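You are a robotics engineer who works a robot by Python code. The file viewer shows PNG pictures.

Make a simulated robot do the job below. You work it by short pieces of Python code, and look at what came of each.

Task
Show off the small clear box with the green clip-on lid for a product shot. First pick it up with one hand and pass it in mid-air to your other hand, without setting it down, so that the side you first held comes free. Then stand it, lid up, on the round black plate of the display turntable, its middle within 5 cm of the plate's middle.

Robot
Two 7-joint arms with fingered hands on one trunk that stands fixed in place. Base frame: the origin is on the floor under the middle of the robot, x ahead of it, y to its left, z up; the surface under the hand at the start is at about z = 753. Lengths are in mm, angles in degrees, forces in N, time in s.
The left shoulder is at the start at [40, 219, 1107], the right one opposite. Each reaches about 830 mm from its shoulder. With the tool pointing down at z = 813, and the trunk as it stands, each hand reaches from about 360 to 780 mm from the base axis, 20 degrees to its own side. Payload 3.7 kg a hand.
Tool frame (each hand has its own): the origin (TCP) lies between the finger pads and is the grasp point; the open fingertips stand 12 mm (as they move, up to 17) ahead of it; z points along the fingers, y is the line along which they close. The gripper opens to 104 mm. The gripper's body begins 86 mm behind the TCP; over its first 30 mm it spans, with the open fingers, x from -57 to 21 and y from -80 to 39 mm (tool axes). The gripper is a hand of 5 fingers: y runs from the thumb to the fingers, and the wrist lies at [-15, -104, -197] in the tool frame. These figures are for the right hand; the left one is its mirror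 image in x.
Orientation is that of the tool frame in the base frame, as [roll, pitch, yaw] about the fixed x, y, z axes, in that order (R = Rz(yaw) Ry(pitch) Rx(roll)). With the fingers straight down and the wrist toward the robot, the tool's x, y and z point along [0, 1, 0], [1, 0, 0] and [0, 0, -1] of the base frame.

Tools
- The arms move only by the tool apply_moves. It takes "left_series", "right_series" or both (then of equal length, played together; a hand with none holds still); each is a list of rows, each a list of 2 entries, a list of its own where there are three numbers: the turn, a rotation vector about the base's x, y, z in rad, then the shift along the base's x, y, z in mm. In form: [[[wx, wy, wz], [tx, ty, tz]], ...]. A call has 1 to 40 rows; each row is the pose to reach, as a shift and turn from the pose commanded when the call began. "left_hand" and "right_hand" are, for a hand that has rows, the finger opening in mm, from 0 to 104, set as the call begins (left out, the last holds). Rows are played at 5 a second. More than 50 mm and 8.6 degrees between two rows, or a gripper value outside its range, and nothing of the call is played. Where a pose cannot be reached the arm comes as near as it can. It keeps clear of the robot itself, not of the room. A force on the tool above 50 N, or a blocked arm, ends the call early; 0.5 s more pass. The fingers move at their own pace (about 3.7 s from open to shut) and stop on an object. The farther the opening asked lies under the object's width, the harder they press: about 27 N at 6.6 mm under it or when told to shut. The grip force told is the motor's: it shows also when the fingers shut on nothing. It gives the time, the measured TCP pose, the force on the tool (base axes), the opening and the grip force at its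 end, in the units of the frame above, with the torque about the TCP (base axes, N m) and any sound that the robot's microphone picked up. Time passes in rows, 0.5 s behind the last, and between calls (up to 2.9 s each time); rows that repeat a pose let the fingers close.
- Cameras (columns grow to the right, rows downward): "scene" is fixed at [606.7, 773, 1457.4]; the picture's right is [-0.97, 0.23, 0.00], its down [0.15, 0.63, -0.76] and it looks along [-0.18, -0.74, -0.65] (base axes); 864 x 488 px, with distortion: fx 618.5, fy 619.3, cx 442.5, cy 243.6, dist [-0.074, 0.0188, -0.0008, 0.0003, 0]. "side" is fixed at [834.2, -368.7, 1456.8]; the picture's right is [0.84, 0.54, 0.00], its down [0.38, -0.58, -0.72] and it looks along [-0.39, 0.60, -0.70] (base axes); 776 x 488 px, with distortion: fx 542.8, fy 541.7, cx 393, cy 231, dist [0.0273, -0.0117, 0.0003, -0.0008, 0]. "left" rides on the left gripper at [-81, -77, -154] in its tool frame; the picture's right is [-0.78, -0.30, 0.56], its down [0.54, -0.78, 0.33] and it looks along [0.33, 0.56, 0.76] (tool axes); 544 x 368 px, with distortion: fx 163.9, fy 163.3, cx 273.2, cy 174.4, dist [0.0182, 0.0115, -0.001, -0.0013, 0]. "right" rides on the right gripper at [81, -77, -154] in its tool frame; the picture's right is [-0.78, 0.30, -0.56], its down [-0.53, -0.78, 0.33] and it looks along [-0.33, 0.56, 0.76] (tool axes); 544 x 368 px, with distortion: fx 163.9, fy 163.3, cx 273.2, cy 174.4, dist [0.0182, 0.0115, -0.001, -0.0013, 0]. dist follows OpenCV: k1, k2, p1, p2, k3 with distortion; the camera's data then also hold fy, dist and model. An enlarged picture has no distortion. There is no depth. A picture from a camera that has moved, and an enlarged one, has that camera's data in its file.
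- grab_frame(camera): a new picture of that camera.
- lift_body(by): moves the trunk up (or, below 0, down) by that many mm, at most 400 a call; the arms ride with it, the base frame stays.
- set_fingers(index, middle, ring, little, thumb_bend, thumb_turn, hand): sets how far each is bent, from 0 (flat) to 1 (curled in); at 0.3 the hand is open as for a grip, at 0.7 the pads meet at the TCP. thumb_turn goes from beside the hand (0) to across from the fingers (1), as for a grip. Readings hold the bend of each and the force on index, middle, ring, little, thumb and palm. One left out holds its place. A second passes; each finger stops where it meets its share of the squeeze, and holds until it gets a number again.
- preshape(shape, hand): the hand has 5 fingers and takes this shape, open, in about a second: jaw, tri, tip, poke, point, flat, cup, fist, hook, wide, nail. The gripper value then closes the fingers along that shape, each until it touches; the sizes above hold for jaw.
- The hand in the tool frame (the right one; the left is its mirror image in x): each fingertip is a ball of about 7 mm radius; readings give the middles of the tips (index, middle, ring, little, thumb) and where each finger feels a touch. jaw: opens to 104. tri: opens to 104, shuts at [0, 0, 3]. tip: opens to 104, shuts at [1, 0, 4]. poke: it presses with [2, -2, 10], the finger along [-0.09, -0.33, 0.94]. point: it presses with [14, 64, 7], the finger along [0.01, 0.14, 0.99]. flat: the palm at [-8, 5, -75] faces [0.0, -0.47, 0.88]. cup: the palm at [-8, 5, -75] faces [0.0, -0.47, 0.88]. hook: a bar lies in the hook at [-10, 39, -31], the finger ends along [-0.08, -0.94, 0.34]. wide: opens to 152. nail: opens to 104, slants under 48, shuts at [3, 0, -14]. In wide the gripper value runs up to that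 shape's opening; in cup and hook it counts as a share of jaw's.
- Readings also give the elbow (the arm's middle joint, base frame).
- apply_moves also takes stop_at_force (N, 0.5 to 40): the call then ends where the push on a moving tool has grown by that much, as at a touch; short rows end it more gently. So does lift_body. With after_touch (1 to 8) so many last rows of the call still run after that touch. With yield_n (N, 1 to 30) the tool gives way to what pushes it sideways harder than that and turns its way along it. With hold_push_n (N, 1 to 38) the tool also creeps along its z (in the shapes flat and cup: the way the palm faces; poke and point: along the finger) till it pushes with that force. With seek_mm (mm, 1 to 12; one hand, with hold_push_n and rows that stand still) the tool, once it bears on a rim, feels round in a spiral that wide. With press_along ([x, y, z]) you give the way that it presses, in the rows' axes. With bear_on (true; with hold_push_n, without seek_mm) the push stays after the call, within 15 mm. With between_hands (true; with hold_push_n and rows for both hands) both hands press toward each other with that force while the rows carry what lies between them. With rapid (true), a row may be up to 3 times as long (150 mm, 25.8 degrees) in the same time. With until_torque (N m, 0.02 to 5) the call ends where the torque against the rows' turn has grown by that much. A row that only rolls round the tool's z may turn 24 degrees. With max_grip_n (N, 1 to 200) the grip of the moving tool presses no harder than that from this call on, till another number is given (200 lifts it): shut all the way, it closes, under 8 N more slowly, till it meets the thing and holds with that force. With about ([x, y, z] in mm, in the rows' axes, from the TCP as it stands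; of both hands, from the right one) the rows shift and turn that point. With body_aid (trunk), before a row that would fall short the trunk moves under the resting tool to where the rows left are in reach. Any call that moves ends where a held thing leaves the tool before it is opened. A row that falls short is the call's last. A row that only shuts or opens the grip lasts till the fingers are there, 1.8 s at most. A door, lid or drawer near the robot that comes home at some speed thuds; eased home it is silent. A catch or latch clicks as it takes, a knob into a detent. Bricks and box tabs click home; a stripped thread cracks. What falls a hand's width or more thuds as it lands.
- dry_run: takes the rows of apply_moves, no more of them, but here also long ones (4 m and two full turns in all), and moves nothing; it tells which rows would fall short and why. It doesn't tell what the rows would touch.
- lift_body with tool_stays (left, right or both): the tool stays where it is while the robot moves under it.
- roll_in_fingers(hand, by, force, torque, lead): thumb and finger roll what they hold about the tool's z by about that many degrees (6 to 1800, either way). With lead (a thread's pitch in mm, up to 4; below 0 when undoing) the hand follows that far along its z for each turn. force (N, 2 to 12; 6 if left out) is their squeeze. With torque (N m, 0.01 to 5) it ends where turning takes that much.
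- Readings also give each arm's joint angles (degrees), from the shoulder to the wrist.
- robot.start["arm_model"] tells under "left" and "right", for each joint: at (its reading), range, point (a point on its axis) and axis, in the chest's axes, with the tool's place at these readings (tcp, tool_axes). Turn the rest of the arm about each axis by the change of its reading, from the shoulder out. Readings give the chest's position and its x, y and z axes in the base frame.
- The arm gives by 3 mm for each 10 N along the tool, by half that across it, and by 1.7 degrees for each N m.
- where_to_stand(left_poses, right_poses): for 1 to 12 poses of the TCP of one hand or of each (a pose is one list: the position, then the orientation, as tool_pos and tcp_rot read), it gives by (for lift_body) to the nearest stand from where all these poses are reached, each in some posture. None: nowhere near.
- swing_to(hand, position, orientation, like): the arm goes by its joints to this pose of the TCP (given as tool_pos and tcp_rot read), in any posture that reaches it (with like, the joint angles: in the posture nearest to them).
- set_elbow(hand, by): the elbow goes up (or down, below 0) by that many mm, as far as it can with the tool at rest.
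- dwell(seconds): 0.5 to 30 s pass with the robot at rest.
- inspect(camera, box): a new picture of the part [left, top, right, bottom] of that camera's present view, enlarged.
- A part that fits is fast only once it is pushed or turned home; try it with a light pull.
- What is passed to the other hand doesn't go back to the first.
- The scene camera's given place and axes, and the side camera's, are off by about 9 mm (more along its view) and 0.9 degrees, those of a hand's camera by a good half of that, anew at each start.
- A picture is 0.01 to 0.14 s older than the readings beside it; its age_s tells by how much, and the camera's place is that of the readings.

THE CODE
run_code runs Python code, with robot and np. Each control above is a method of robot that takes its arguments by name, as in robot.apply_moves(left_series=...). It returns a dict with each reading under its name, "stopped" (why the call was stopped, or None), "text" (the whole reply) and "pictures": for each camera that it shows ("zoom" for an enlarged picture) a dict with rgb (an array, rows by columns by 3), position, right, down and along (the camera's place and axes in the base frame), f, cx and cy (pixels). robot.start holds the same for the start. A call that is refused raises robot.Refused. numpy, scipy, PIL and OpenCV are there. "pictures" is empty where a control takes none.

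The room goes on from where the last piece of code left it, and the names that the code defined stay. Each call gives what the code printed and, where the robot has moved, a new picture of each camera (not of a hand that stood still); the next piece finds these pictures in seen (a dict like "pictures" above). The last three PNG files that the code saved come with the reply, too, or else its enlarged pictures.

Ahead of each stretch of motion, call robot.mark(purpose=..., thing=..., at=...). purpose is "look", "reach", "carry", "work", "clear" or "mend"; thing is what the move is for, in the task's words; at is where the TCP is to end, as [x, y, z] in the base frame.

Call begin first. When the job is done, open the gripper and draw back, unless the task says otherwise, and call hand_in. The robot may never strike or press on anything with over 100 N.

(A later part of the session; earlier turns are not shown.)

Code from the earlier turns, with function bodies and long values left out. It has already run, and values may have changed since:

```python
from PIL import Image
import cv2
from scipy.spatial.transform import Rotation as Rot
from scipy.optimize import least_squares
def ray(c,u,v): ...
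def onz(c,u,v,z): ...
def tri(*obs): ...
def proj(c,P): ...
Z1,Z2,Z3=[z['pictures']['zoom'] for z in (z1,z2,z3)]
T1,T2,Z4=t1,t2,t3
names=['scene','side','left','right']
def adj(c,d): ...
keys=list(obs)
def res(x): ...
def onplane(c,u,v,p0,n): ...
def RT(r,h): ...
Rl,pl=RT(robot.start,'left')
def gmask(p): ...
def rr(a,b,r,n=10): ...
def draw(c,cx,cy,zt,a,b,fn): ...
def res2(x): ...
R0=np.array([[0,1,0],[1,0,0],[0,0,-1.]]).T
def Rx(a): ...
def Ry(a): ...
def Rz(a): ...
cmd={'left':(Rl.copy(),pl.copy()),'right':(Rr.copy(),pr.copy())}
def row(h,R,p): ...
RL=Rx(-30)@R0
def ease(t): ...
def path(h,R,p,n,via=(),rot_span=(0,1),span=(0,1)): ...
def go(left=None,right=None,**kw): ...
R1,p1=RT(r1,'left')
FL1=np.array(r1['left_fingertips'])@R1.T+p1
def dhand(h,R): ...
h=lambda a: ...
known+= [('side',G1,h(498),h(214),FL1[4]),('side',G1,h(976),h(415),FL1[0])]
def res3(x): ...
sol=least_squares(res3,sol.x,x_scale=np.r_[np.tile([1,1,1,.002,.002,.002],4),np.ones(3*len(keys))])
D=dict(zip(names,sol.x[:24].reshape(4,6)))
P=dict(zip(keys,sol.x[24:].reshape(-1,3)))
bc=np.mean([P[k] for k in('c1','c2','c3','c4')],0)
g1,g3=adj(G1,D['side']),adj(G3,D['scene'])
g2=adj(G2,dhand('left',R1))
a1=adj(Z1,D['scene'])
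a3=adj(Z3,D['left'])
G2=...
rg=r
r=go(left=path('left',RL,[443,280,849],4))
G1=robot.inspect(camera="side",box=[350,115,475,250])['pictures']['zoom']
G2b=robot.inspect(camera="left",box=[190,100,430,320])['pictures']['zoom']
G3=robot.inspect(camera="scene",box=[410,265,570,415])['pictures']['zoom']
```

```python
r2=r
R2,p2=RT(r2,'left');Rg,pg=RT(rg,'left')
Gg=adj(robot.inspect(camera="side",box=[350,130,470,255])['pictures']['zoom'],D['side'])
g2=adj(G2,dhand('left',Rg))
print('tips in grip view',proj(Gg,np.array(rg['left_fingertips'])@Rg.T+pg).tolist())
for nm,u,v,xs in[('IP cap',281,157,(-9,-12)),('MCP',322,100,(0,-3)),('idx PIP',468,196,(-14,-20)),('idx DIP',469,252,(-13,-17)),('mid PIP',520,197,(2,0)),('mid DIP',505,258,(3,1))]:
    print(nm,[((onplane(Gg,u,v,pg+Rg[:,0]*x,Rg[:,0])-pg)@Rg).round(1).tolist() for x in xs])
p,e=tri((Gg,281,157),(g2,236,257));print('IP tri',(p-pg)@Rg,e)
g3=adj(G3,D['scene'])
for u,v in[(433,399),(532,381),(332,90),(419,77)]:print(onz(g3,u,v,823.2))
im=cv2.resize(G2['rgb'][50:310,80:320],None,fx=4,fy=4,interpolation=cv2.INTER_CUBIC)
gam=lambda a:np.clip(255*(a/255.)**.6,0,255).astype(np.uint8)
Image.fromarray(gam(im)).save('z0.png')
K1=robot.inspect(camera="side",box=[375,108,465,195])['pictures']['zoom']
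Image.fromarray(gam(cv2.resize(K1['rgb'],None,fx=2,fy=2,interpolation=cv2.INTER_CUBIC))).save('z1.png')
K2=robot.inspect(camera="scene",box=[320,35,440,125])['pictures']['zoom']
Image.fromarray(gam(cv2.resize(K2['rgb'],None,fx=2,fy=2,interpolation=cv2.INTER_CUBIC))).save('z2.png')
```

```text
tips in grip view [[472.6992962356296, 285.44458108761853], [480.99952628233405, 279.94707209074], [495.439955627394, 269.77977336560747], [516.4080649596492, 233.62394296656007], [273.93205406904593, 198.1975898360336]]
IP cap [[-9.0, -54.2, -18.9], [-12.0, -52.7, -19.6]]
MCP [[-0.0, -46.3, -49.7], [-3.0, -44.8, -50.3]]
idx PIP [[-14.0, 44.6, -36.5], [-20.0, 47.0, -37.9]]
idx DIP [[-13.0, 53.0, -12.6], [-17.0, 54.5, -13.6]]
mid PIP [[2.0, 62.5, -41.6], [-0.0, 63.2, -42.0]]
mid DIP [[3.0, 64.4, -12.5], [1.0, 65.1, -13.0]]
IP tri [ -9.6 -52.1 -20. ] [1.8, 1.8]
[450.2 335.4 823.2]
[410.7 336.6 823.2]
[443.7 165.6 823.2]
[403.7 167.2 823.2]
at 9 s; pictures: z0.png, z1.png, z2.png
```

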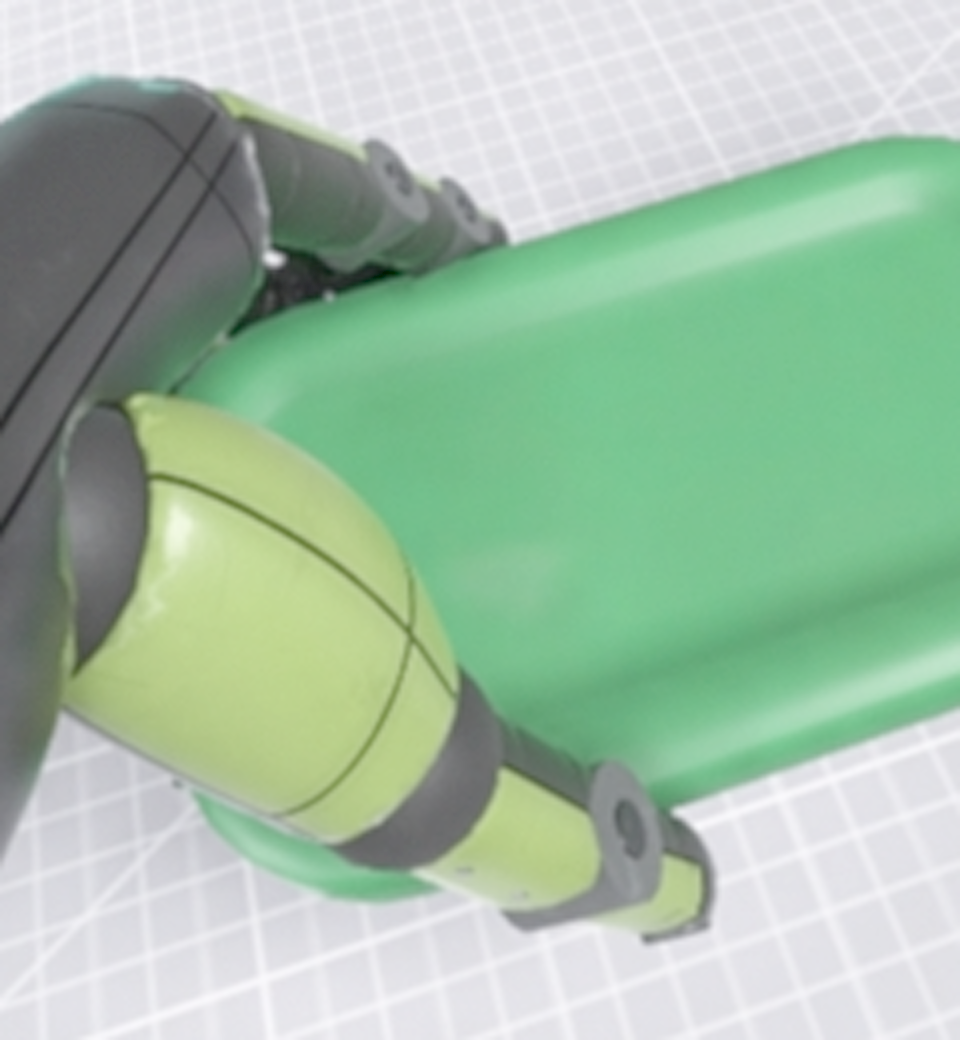

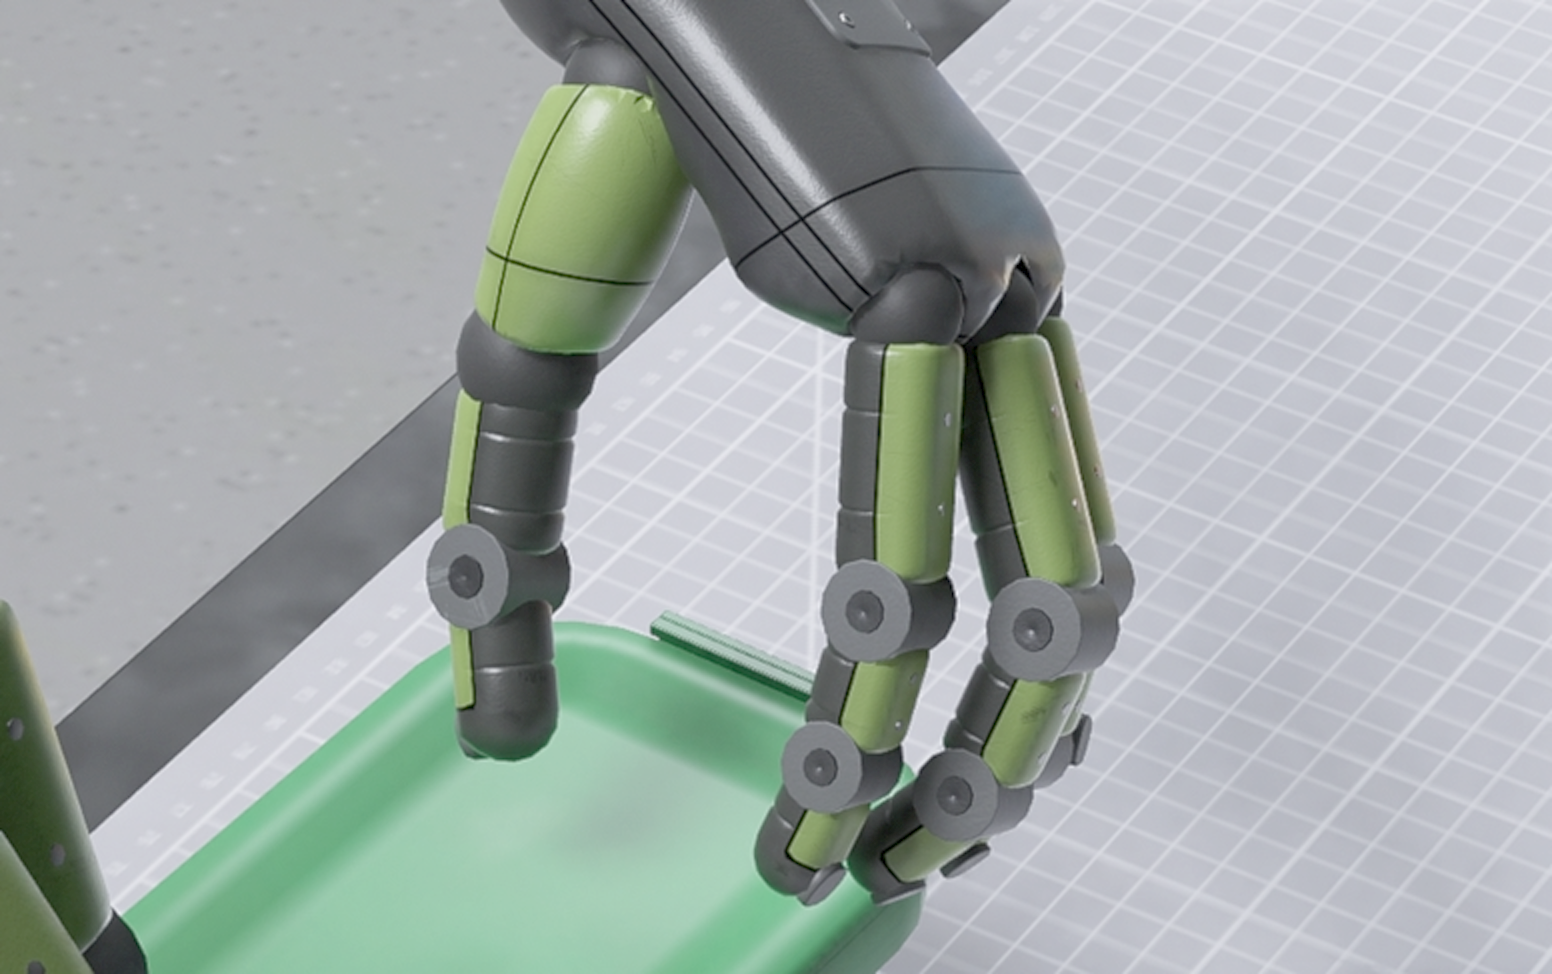

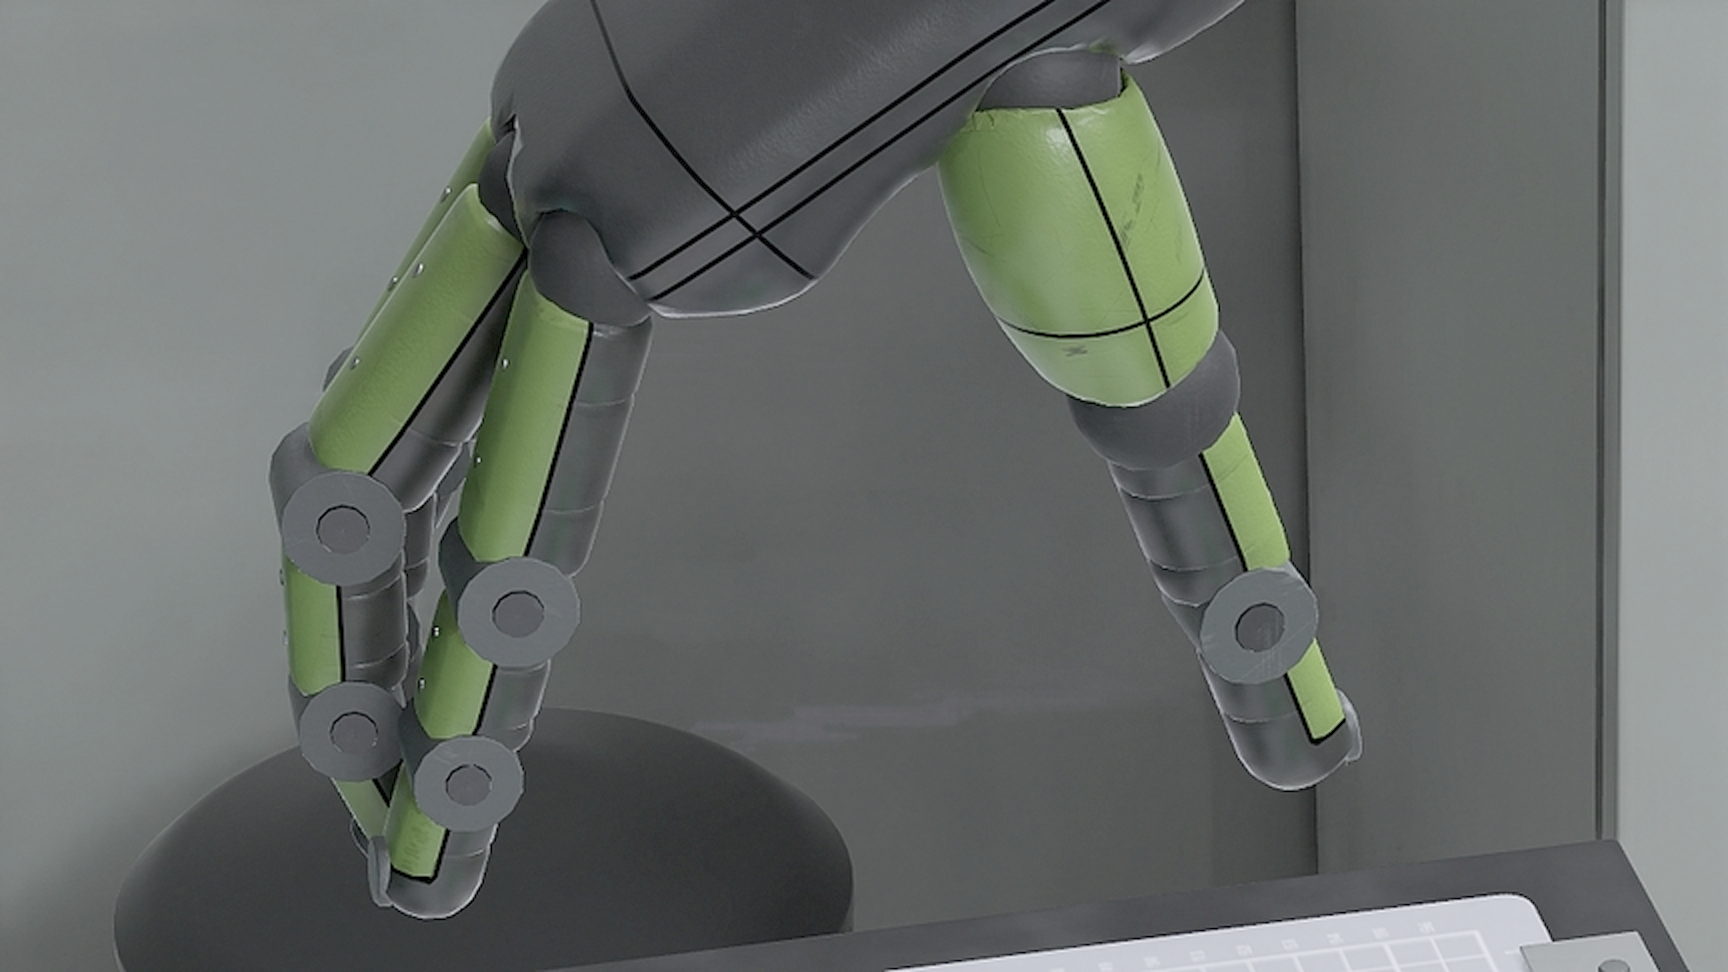

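```python
g2b=adj(G2b,dhand('left',R2))
print('left cam clip',onz(g2b,354,146,823.2),onz(g2b,384,190,823.2))
byaw=-2.2;B=np.array([427.6,251.2,0]);ax=Rz(byaw)@[0,1,0]
RL2=Rz(byaw)@Ry(1.5)@Rx(-30)@R0
pg2=B+ax*18+[0,0,815.0]
print('tips at grip',np.array(rg['left_fingertips'])@RL2.T+pg2)
def brief(r,hs=('left','right')):
    print('t',r['time'],'stopped',r['stopped'])
    for l in r['text'].split('\n'):
        if any(l.startswith(h+'_') for h in hs) and not any(k in l for k in('elbow','shape')):print('  ',l)
        elif 'sound' in l or 'heard' in l:print('  ',l)
def go(left=None,right=None,show=None,**kw):
    a={}
    if left:a['left_series']=[row('left',*x) for x in left]
    if right:a['right_series']=[row('right',*x) for x in right]
    r=robot.apply_moves(**a,**kw)
    for h,s in(('left',left),('right',right)):
        if s: cmd[h]=(s[-1][0].copy(),np.array(s[-1][1],float)) if not r['stopped'] else RT(r,h)
    brief(r,show or [h for h,s in(('left',left),('right',right)) if s]);return r
robot.mark(purpose="mend",thing="small clear box with the green clip-on lid",at=pg2.round().tolist())
r=go(left=path('left',RL2,pg2+[0,3,30],6),left_hand=122)
if r['left_gripper_width']>116 and not r['stopped']:
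    off=cmd['left'][1]-np.array(r['left_tool_pos']);print('off',off)
    r=go(left=path('left',RL2,pg2+off,3))
```

```text
left cam clip [444.1 166.8 823.2] [406.6 167.6 823.2]
tips at grip [[485.2 259.8 814.4]
 [482.  274.4 805.5]
 [481.2 290.9 799.1]
 [481.1 311.9 806.1]
 [372.1 269.2 814. ]]
t 10.3 stopped None
   left_tool_pos: [429.8, 272.2, 844.8]
   left_tcp_rot: [-178.0, 29.9, 89.0]
   left_ft_force: [0.0, -0.3, -0.7]
   left_wrist_torque: [0.0, -0.02, 0.01]
   left_gripper_width: 122.3
   left_grip_force: 0.0
   left_bend: [0.26, 0.25, 0.24, 0.21, 0.01, 0.98]
   left_finger forces: [0.0, 0.0, 0.0, 0.1, 0.1, 0.1]
   left_fingertips: [[-5.9, 67.8, -3.4], [11.3, 68.3, -1.2], [28.0, 69.6, -5.4], [43.0, 62.9, -24.3], [0.2, -68.8, -3.3]]
   left_joint angles: [11.6, 76.8, -22.1, 118.1, 77.9, -42.6, 39.0]
off [-1.5 -0.   0.2]
t 11.2 stopped None
   left_tool_pos: [426.3, 269.2, 815.3]
   left_tcp_rot: [-178.0, 29.9, 89.0]
   left_ft_force: [0.6, 0.5, -0.7]
   left_wrist_torque: [0.01, 0.0, 0.0]
   left_gripper_width: 122.3
   left_grip_force: 0.1
   left_bend: [0.26, 0.25, 0.24, 0.21, 0.01, 0.98]
   left_finger forces: [0.1, 0.0, 0.0, 0.0, 0.0, 0.0]
   left_fingertips: [[-5.9, 67.8, -3.4], [11.3, 68.3, -1.2], [28.0, 69.6, -5.4], [43.0, 62.9, -24.3], [0.2, -68.8, -3.3]]
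   left_joint angles: [9.4, 74.2, -24.0, 116.7, 74.2, -40.1, 38.5]
at 11 s; pictures: scene, left, side
```

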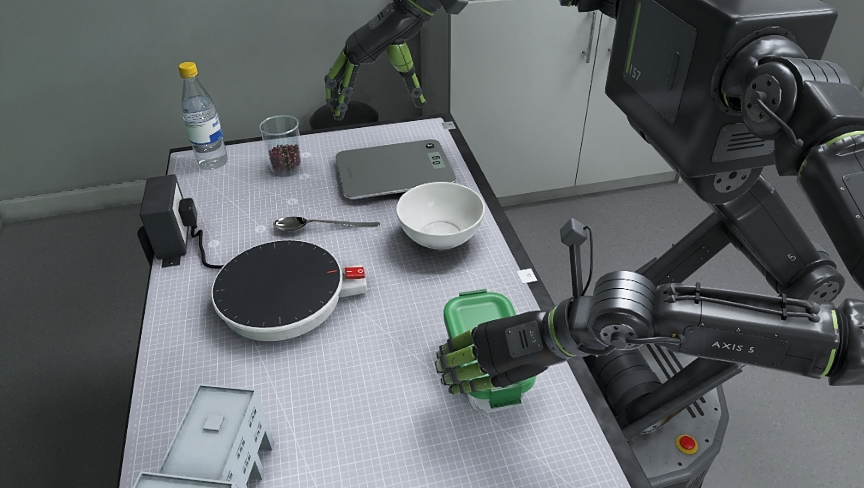

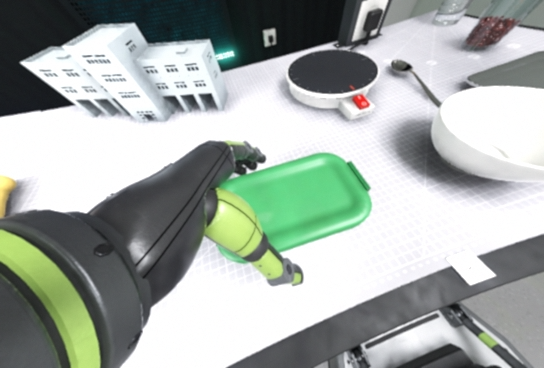

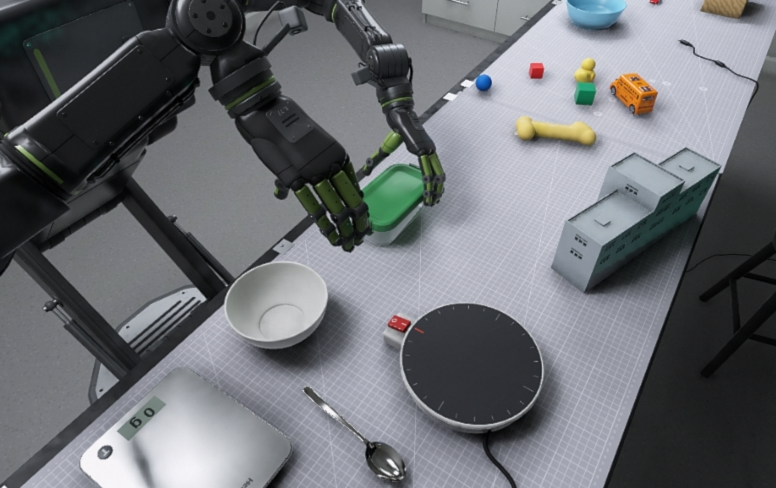

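```python
def touches(r,h):
    R,p=RT(r,h)
    for n,t,f,tip in zip(['idx','mid','ring','lit','thumb'],r.get(h+'_touch',[None]*5),r[h+'_finger forces'],r[h+'_fingertips']):
        ok=isinstance(t,(list,tuple,np.ndarray))
        print(h,n,f,'touch',(R@np.array(t,float)+p) if ok else None,'tip',R@np.array(tip)+p)
r=go(left=[(RL2,cmd['left'][1]+[1,0,-0.7])]*7,left_hand=72)
touches(r,'left');rg2=r
G1=robot.inspect(camera="side",box=[350,130,470,255])['pictures']['zoom']
G2c=robot.inspect(camera="left",box=[190,100,430,320])['pictures']['zoom']
G3=robot.inspect(camera="scene",box=[410,265,570,415])['pictures']['zoom']
for i,p in enumerate([G1,G2c,G3]):Image.fromarray(p['rgb']).save(f'z{i}.png')
```

```text
t 13.0 stopped None
   left_tool_pos: [428.8, 269.7, 814.1]
   left_tcp_rot: [-178.0, 30.0, 88.9]
   left_ft_force: [0.4, -0.7, 2.1]
   left_mean force: [-0.02, -0.41, 1.79]
   left_wrist_torque: [-0.06, 0.09, 0.04]
   left_gripper_width: 94.8
   left_grip_force: 27.0
   left_bend: [0.33, 0.34, 0.36, 0.39, 0.33, 0.97]
   left_finger forces: [14.7, 8.7, 5.5, 0.8, 28.3, 0.0]
   left_fingertips: [[-6.5, 54.6, 3.3], [9.9, 54.1, 4.6], [28.0, 52.5, 0.1], [42.6, 47.7, -15.3], [-1.9, -55.5, 3.1]]
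   left_touch: [[-6.5, 48.5, -5.1], [11.2, 49.2, 3.4], [26.3, 48.4, -5.4], [39.3, 45.4, -12.8], [-1.6, -49.2, -4.3]]
   left_joint angles: [9.8, 73.9, -24.1, 116.2, 74.6, -40.4, 38.1]
left idx 14.7 touch [477.4 264.8 820.3] tip [483.1 260.4 812.8]
left mid 8.7 touch [478.  275.9 804.1] tip [482.8 274.  803.5]
left ring 5.5 touch [477.8 293.4 804.2] tip [481.7 292.  798.4]
left lit 0.8 touch [475.4 308.5 804.2] tip [477.8 312.5 804.6]
left thumb 28.3 touch [379.8 272.3 820.1] tip [373.2 268.5 814. ]
at 13 s; pictures: scene, left, side, z0.png, z1.png, z2.png
```

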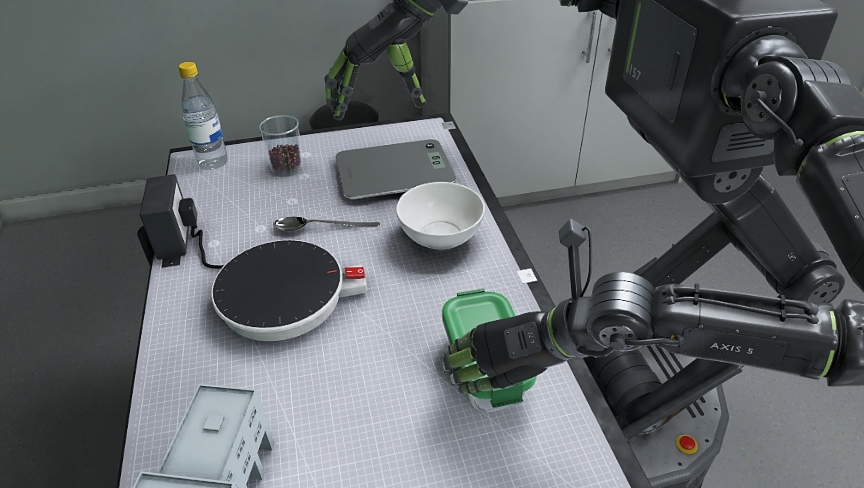

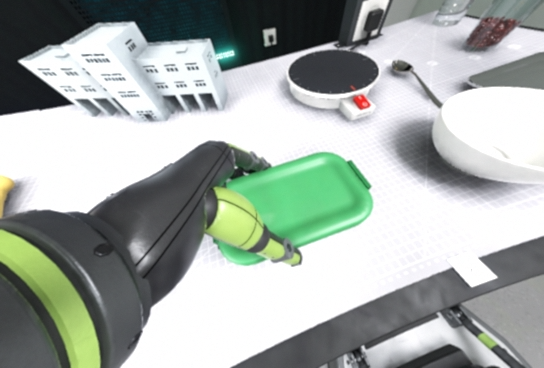

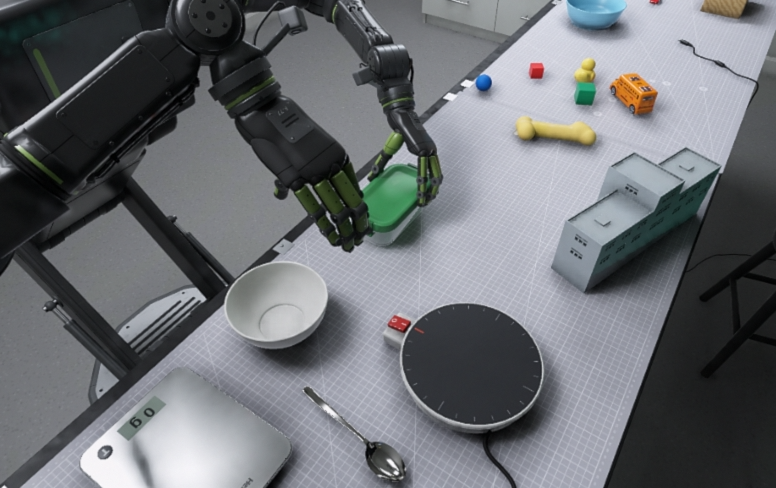

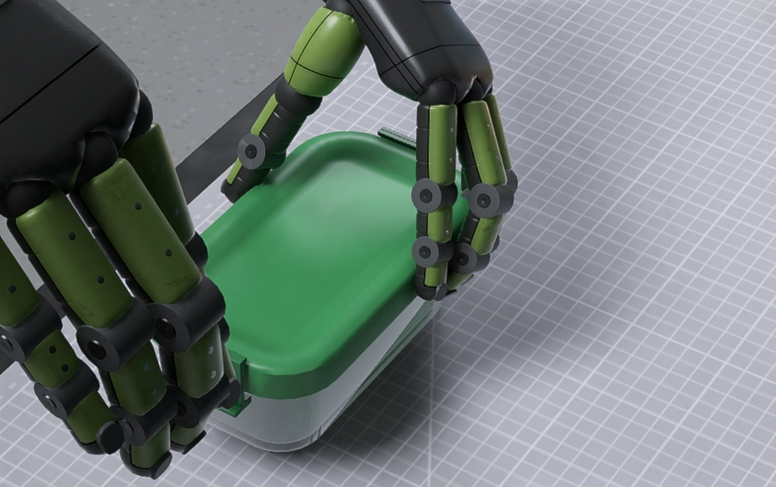

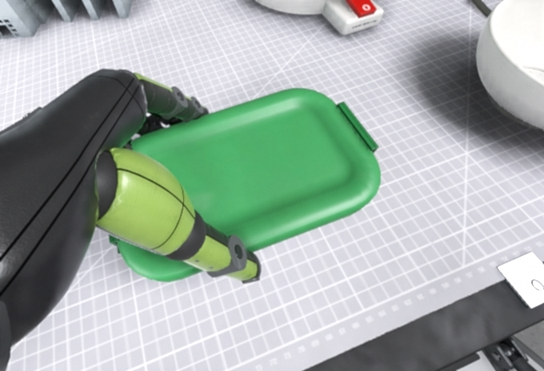

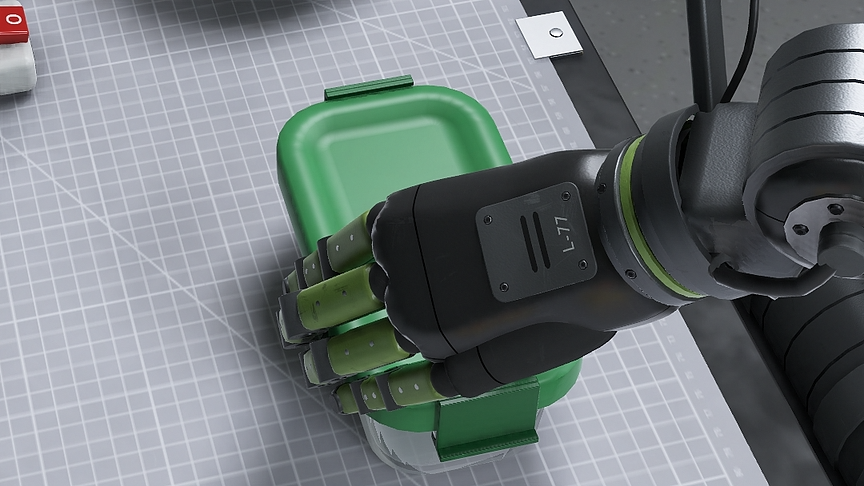

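```python
robot.mark(purpose="carry",thing="small clear box with the green clip-on lid",at=[480,190,880])
p0=cmd['left'][1].copy()
r=go(left=[(RL2,p0+[0,0,z]) for z in(1.5,3.5,5.5,7,7)])
touches(r,'left')
G1=robot.inspect(camera="side",box=[350,130,470,255])['pictures']['zoom']
G2d=robot.inspect(camera="left",box=[190,100,430,320])['pictures']['zoom']
G3=robot.inspect(camera="scene",box=[410,265,570,415])['pictures']['zoom']
for i,p in enumerate([G1,G2d,G3]):Image.fromarray(p['rgb']).save(f'z{i}.png')
```

```text
t 14.3 stopped None
   left_tool_pos: [428.0, 269.4, 823.0]
   left_tcp_rot: [-178.1, 30.0, 88.9]
   left_ft_force: [-1.3, -0.2, -1.1]
   left_wrist_torque: [-0.03, 0.0, -0.01]
   left_gripper_width: 95.7
   left_grip_force: 26.7
   left_bend: [0.33, 0.35, 0.36, 0.39, 0.32, 0.99]
   left_finger forces: [14.0, 7.5, 5.1, 2.7, 27.3, 0.1]
   left_fingertips: [[-7.2, 53.9, 4.3], [11.2, 52.7, 4.4], [26.4, 51.5, -0.6], [42.6, 47.7, -15.3], [1.6, -55.2, 1.7]]
   left_touch: [[-6.3, 46.6, -3.6], [11.3, 47.7, 4.3], [27.2, 48.8, -4.2], [39.5, 45.0, -13.1], [1.8, -50.3, -3.6]]
   left_joint angles: [10.0, 74.6, -23.6, 116.9, 75.0, -40.8, 38.6]
left idx 14.0 touch [474.6 264.1 827.9] tip [481.5 259.1 821.3]
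left mid 7.5 touch [475.7 275.3 812.3] tip [480.6 275.  812.1]
left ring 5.1 touch [477.4 293.3 811.6] tip [479.9 290.7 808.8]
left lit 2.7 touch [474.2 308.5 813.3] tip [477.  312.2 813.6]
left thumb 27.3 touch [377.9 274.6 826.7] tip [372.8 271.9 822.3]
at 14 s; pictures: scene, left, side, z0.png, z1.png, z2.png
```

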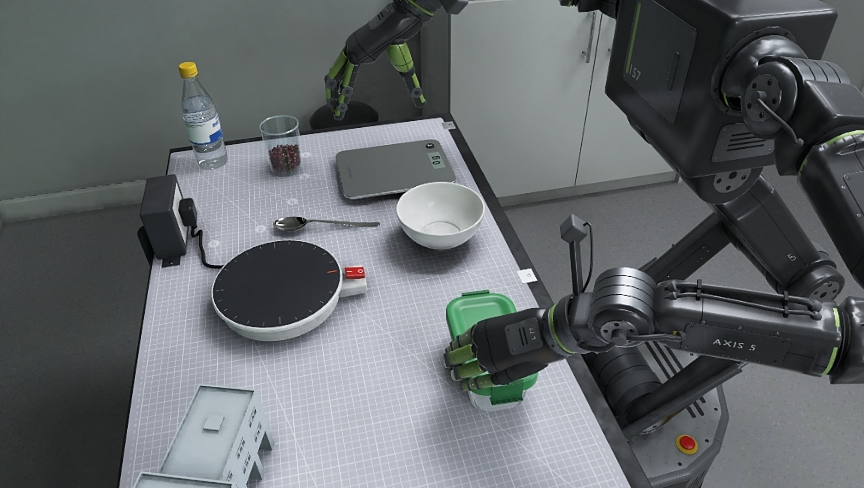

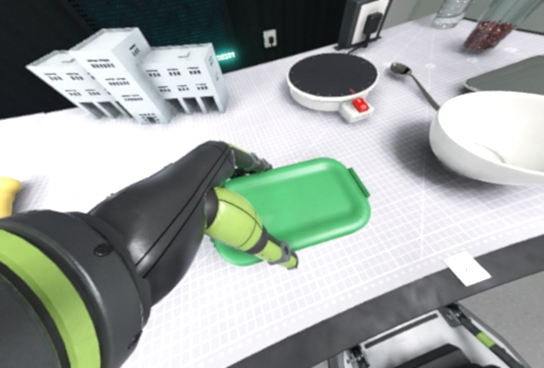

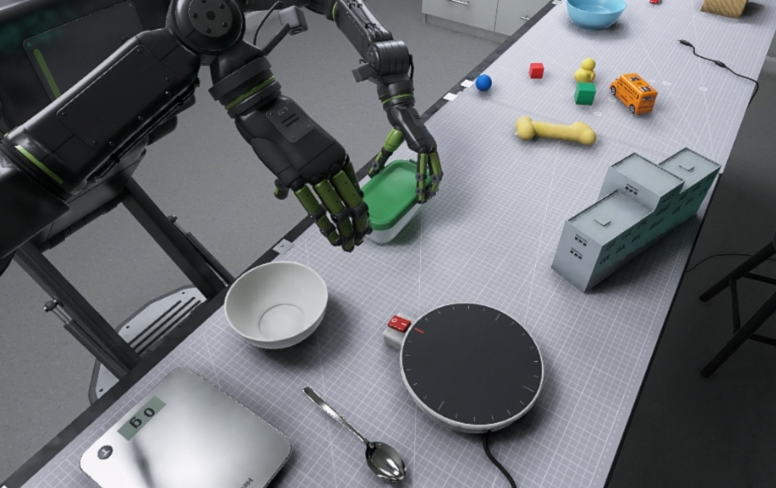

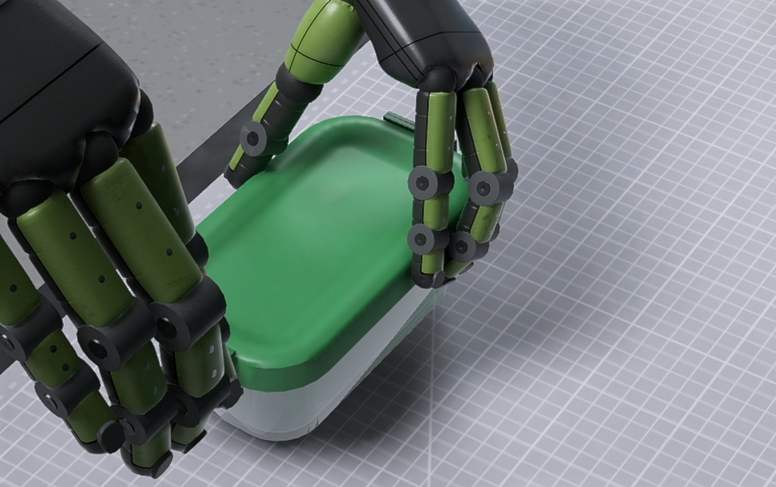

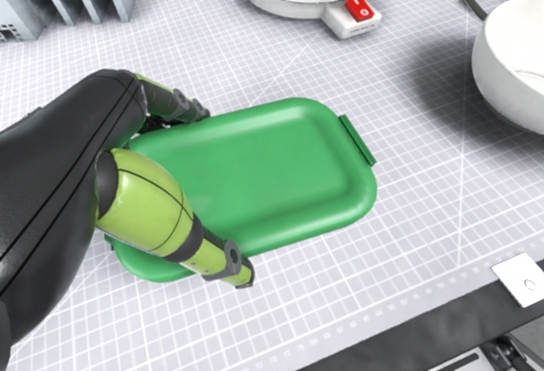

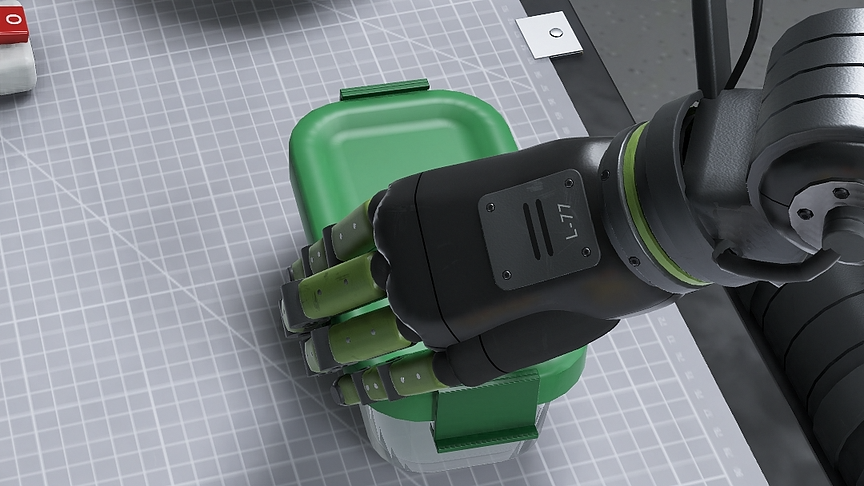

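```python
r3=r;R3,p3=RT(r3,'left');Rg2,pg2m=RT(rg2,'left')
g1,g3=adj(G1,D['side']),adj(G3,D['scene'])
# box frame: origin = middle at clip-top height (823.2 on table)
M={'c1':[20,84.5,0],'c2':[-20,84.5,0],'c3':[20,-84.5,0],'c4':[-20,-84.5,0]}
def fitbox(ob,x0):
    def f(x):
        R=Rot.from_euler('xyz',x[3:],degrees=True).as_matrix()
        return np.concatenate([proj(c,R@np.array(M[k],float)+x[:3])[0]-[u,v] for k,c,u,v in ob])
    s=least_squares(f,x0);return s.x,np.abs(s.fun).max()
a1=adj(Z1,D['scene']);a2=adj(Z2,D['side'])
print('lip',onplane(a1,419,421,[459.6,0,0],[1,0,0])-bc,onplane(a1,511,400,[419.6,0,0],[1,0,0])-bc,onplane(a2,303,377,[460.4,0,0],[1,0,0])-bc)
for i,p in enumerate([G2c,G2d]):
    Image.fromarray(cv2.resize(p['rgb'][60:310,90:400],None,fx=4,fy=4,interpolation=cv2.INTER_CUBIC)).save(f'z{i}.png')
Q=robot.inspect(camera="right",box=[0,135,130,260])['pictures']['zoom']
Image.fromarray(cv2.resize(Q['rgb'],None,fx=2,fy=2,interpolation=cv2.INTER_CUBIC)).save('z2.png')
```

```text
lip [ 19.6  94.6 -28.1] [-20.4  94.1 -28.1] [ 20.4 -93.7 -27.3]
at 14 s; pictures: z0.png, z1.png, z2.png
```

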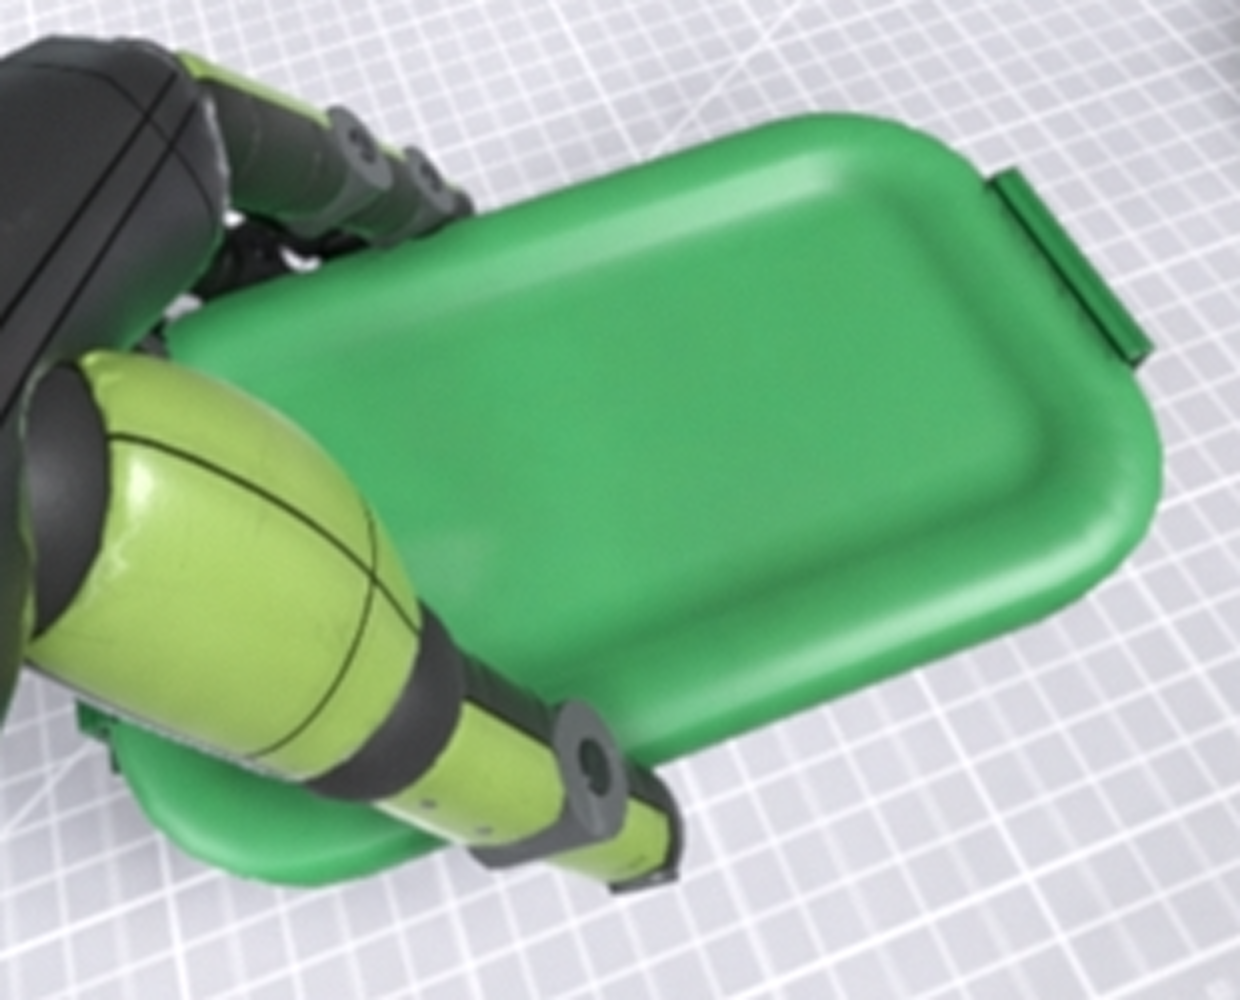

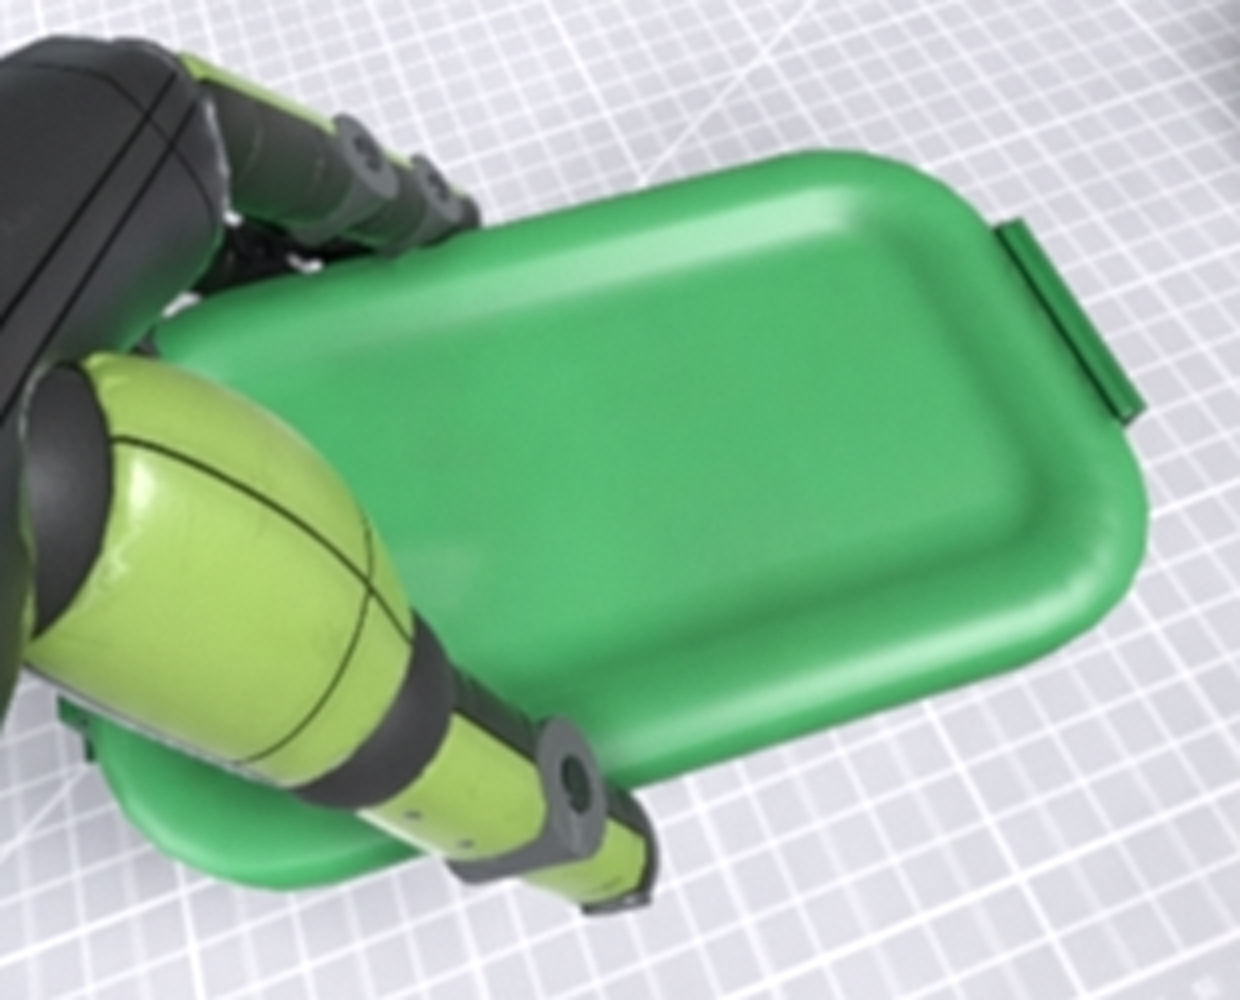

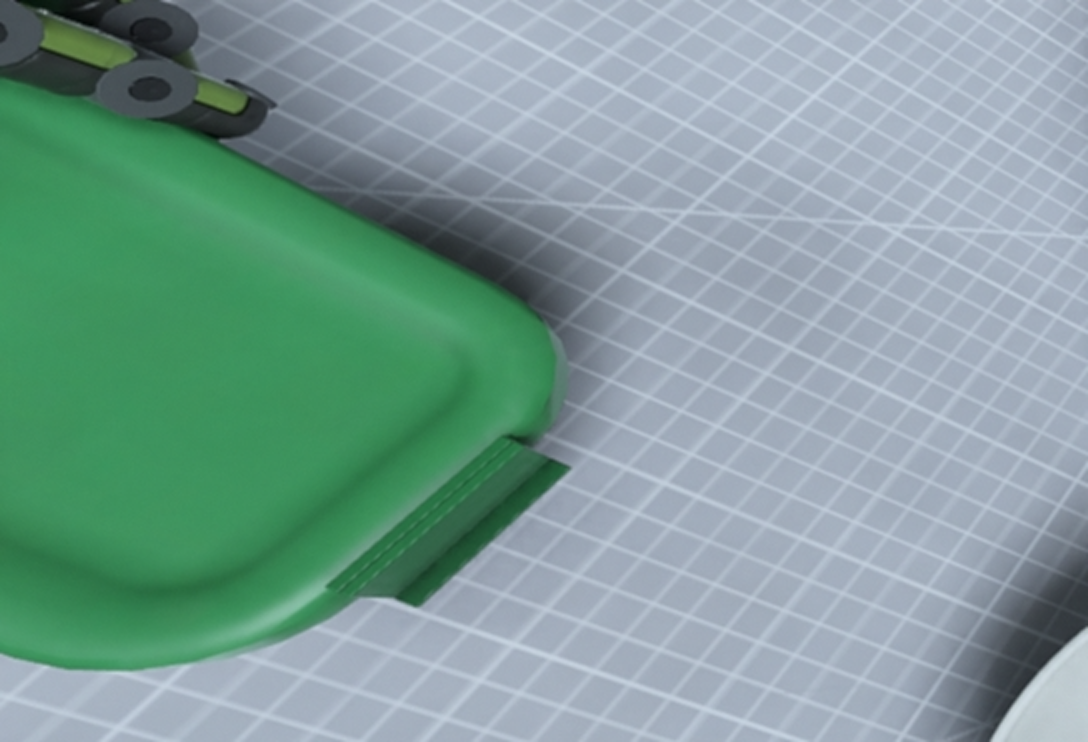

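```python
from scipy.spatial import ConvexHull
def model(a=49,b=82,rc=27,zt=2,zb=-19.5,f=6):
    rings=[(zb,0)]+[(zt-f+f*np.sin(t),f*(1-np.cos(t))) for t in np.linspace(0,np.pi/2,5)]
    lid=np.concatenate([np.c_[rr(a-s,b-s,rc-s,7),np.full(28,z)] for z,s in rings])
    parts=[lid]
    for s in(1,-1):
        parts.append(np.array([[x,s*y,z] for x in(-20,20) for y in(82.5,86.5) for z in(0,-27)]))
        parts.append(np.array([[x,s*y,z] for x in(-20,20) for y,z in((86,-24),(86,-27),(94,-27),(93.5,-28.5))]))
    return parts
def edgepts(c):
    hsv=cv2.cvtColor(cv2.GaussianBlur(c['rgb'],(3,3),0),cv2.COLOR_RGB2HSV)
    m=((hsv[...,0]>55)&(hsv[...,0]<85)&(hsv[...,1]>62)&(hsv[...,2]>25)).astype(np.uint8)
    m=cv2.morphologyEx(m,cv2.MORPH_OPEN,np.ones((3,3)))
    cs,_=cv2.findContours(m,cv2.RETR_EXTERNAL,cv2.CHAIN_APPROX_NONE)
    cs=[k for k in cs if cv2.contourArea(k)>300]
    f=np.zeros_like(m);cv2.drawContours(f,cs,-1,1,-1)
    out=1-cv2.dilate(f,np.ones((5,5)))
    bad=(out&((hsv[...,2]<75)|((hsv[...,0]>25)&(hsv[...,0]<55)&(hsv[...,1]>60)))).astype(np.uint8)
    bad=cv2.dilate(bad,np.ones((13,13)));bad[:3]=1;bad[-3:]=1;bad[:,:3]=1;bad[:,-3:]=1
    p=np.concatenate([k[:,0] for k in cs]);return p[bad[p[:,1],p[:,0]]==0][::4].astype(float)
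def sd(c,pts,parts,x):
    R=Rot.from_euler('xyz',x[3:6],degrees=True).as_matrix();ds=[]
    for q in parts:
        e=ConvexHull(proj(c,q@R.T+x[:3])).equations
        ds.append((pts@e[:,:2].T+e[:,2]).max(1))
    return np.min(ds,0)*((x[:3]-c['position'])@c['along'])/c['f']
def fitpose(cams,x0,parts,save=True):
    E=[edgepts(c) for c in cams]
    f=lambda x:np.concatenate([sd(c,e,parts,x) for c,e in zip(cams,E)])
    s=least_squares(f,np.array(x0,float),loss='soft_l1',f_scale=1.);s=least_squares(f,s.x,loss='cauchy',f_scale=.7)
    if save:
        R=Rot.from_euler('xyz',s.x[3:6],degrees=True).as_matrix();ims=[]
        for c,e in zip(cams,E):
            im=c['rgb'].copy()
            for q in parts:
                uv=proj(c,q@R.T+s.x[:3]);cv2.polylines(im,[uv[ConvexHull(uv).vertices].round().astype(np.int32)],True,(255,0,0),1)
            ims.append(cv2.resize(im,(720,int(720*im.shape[0]/im.shape[1])),interpolation=cv2.INTER_AREA))
        can=np.zeros((500*((len(ims)+1)//2),1440,3),np.uint8)
        for i,im in enumerate(ims):can[500*(i//2):500*(i//2)+im.shape[0],720*(i%2):720*(i%2)+720]=im
        Image.fromarray(can).save('fit.png')
    return s.x,np.median(np.abs(s.fun))
# shape from the start pictures
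c0=[adj(Z1,D['scene']),adj(Z2,D['side']),adj(Z3,D['left']),adj(Z4,D['right'])];E0=[edgepts(c) for c in c0]
s=least_squares(lambda y:np.concatenate([sd(c,e,model(*y[3:]),np.r_[y[0],y[1],823.2,0,0,y[2]]) for c,e in zip(c0,E0)]),[440,257,0,49,82,27,2,-19.5,6],loss='cauchy',f_scale=.7)
print(s.x,np.median(np.abs(s.fun)));PARTS=model(*s.x[3:])
print('start',fitpose(c0,[440,257,823,0,0,0],PARTS,False))
Rr3,_=RT(r3,'right')
print('now',fitpose([g3,g1,adj(G2d,dhand('left',R3)),adj(Q,dhand('right',Rr3))],[427,252,828,0,0,-3],PARTS))
print('left only, before',fitpose([adj(G2c,dhand('left',Rg2))],[427,252,823,0,0,-2],PARTS,False))
print('left only, now',fitpose([adj(G2d,dhand('left',R3))],[427,252,828,0,0,-3],PARTS,False))
```

```text
[440.  257.4   0.1  47.   83.2  28.3  -5.  -21.2  -1.8] 0.2927681468820157
start (array([440. , 257.5, 823.2,  -0.1,  -0. ,   0.1]), np.float64(0.2970510417340198))
now (array([425.6, 253.1, 827.4,   3. ,  -1.1,  -3.2]), np.float64(0.48524920048796577))
left only, before (array([428.8, 249.5, 820.4,   0.5,  -1.9,  -0.6]), np.float64(0.2613095582176792))
left only, now (array([426.7, 251.7, 825.7,   3.6,  -2.3,  -3.5]), np.float64(0.2265183661595648))
at 14 s; pictures: fit.png
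```

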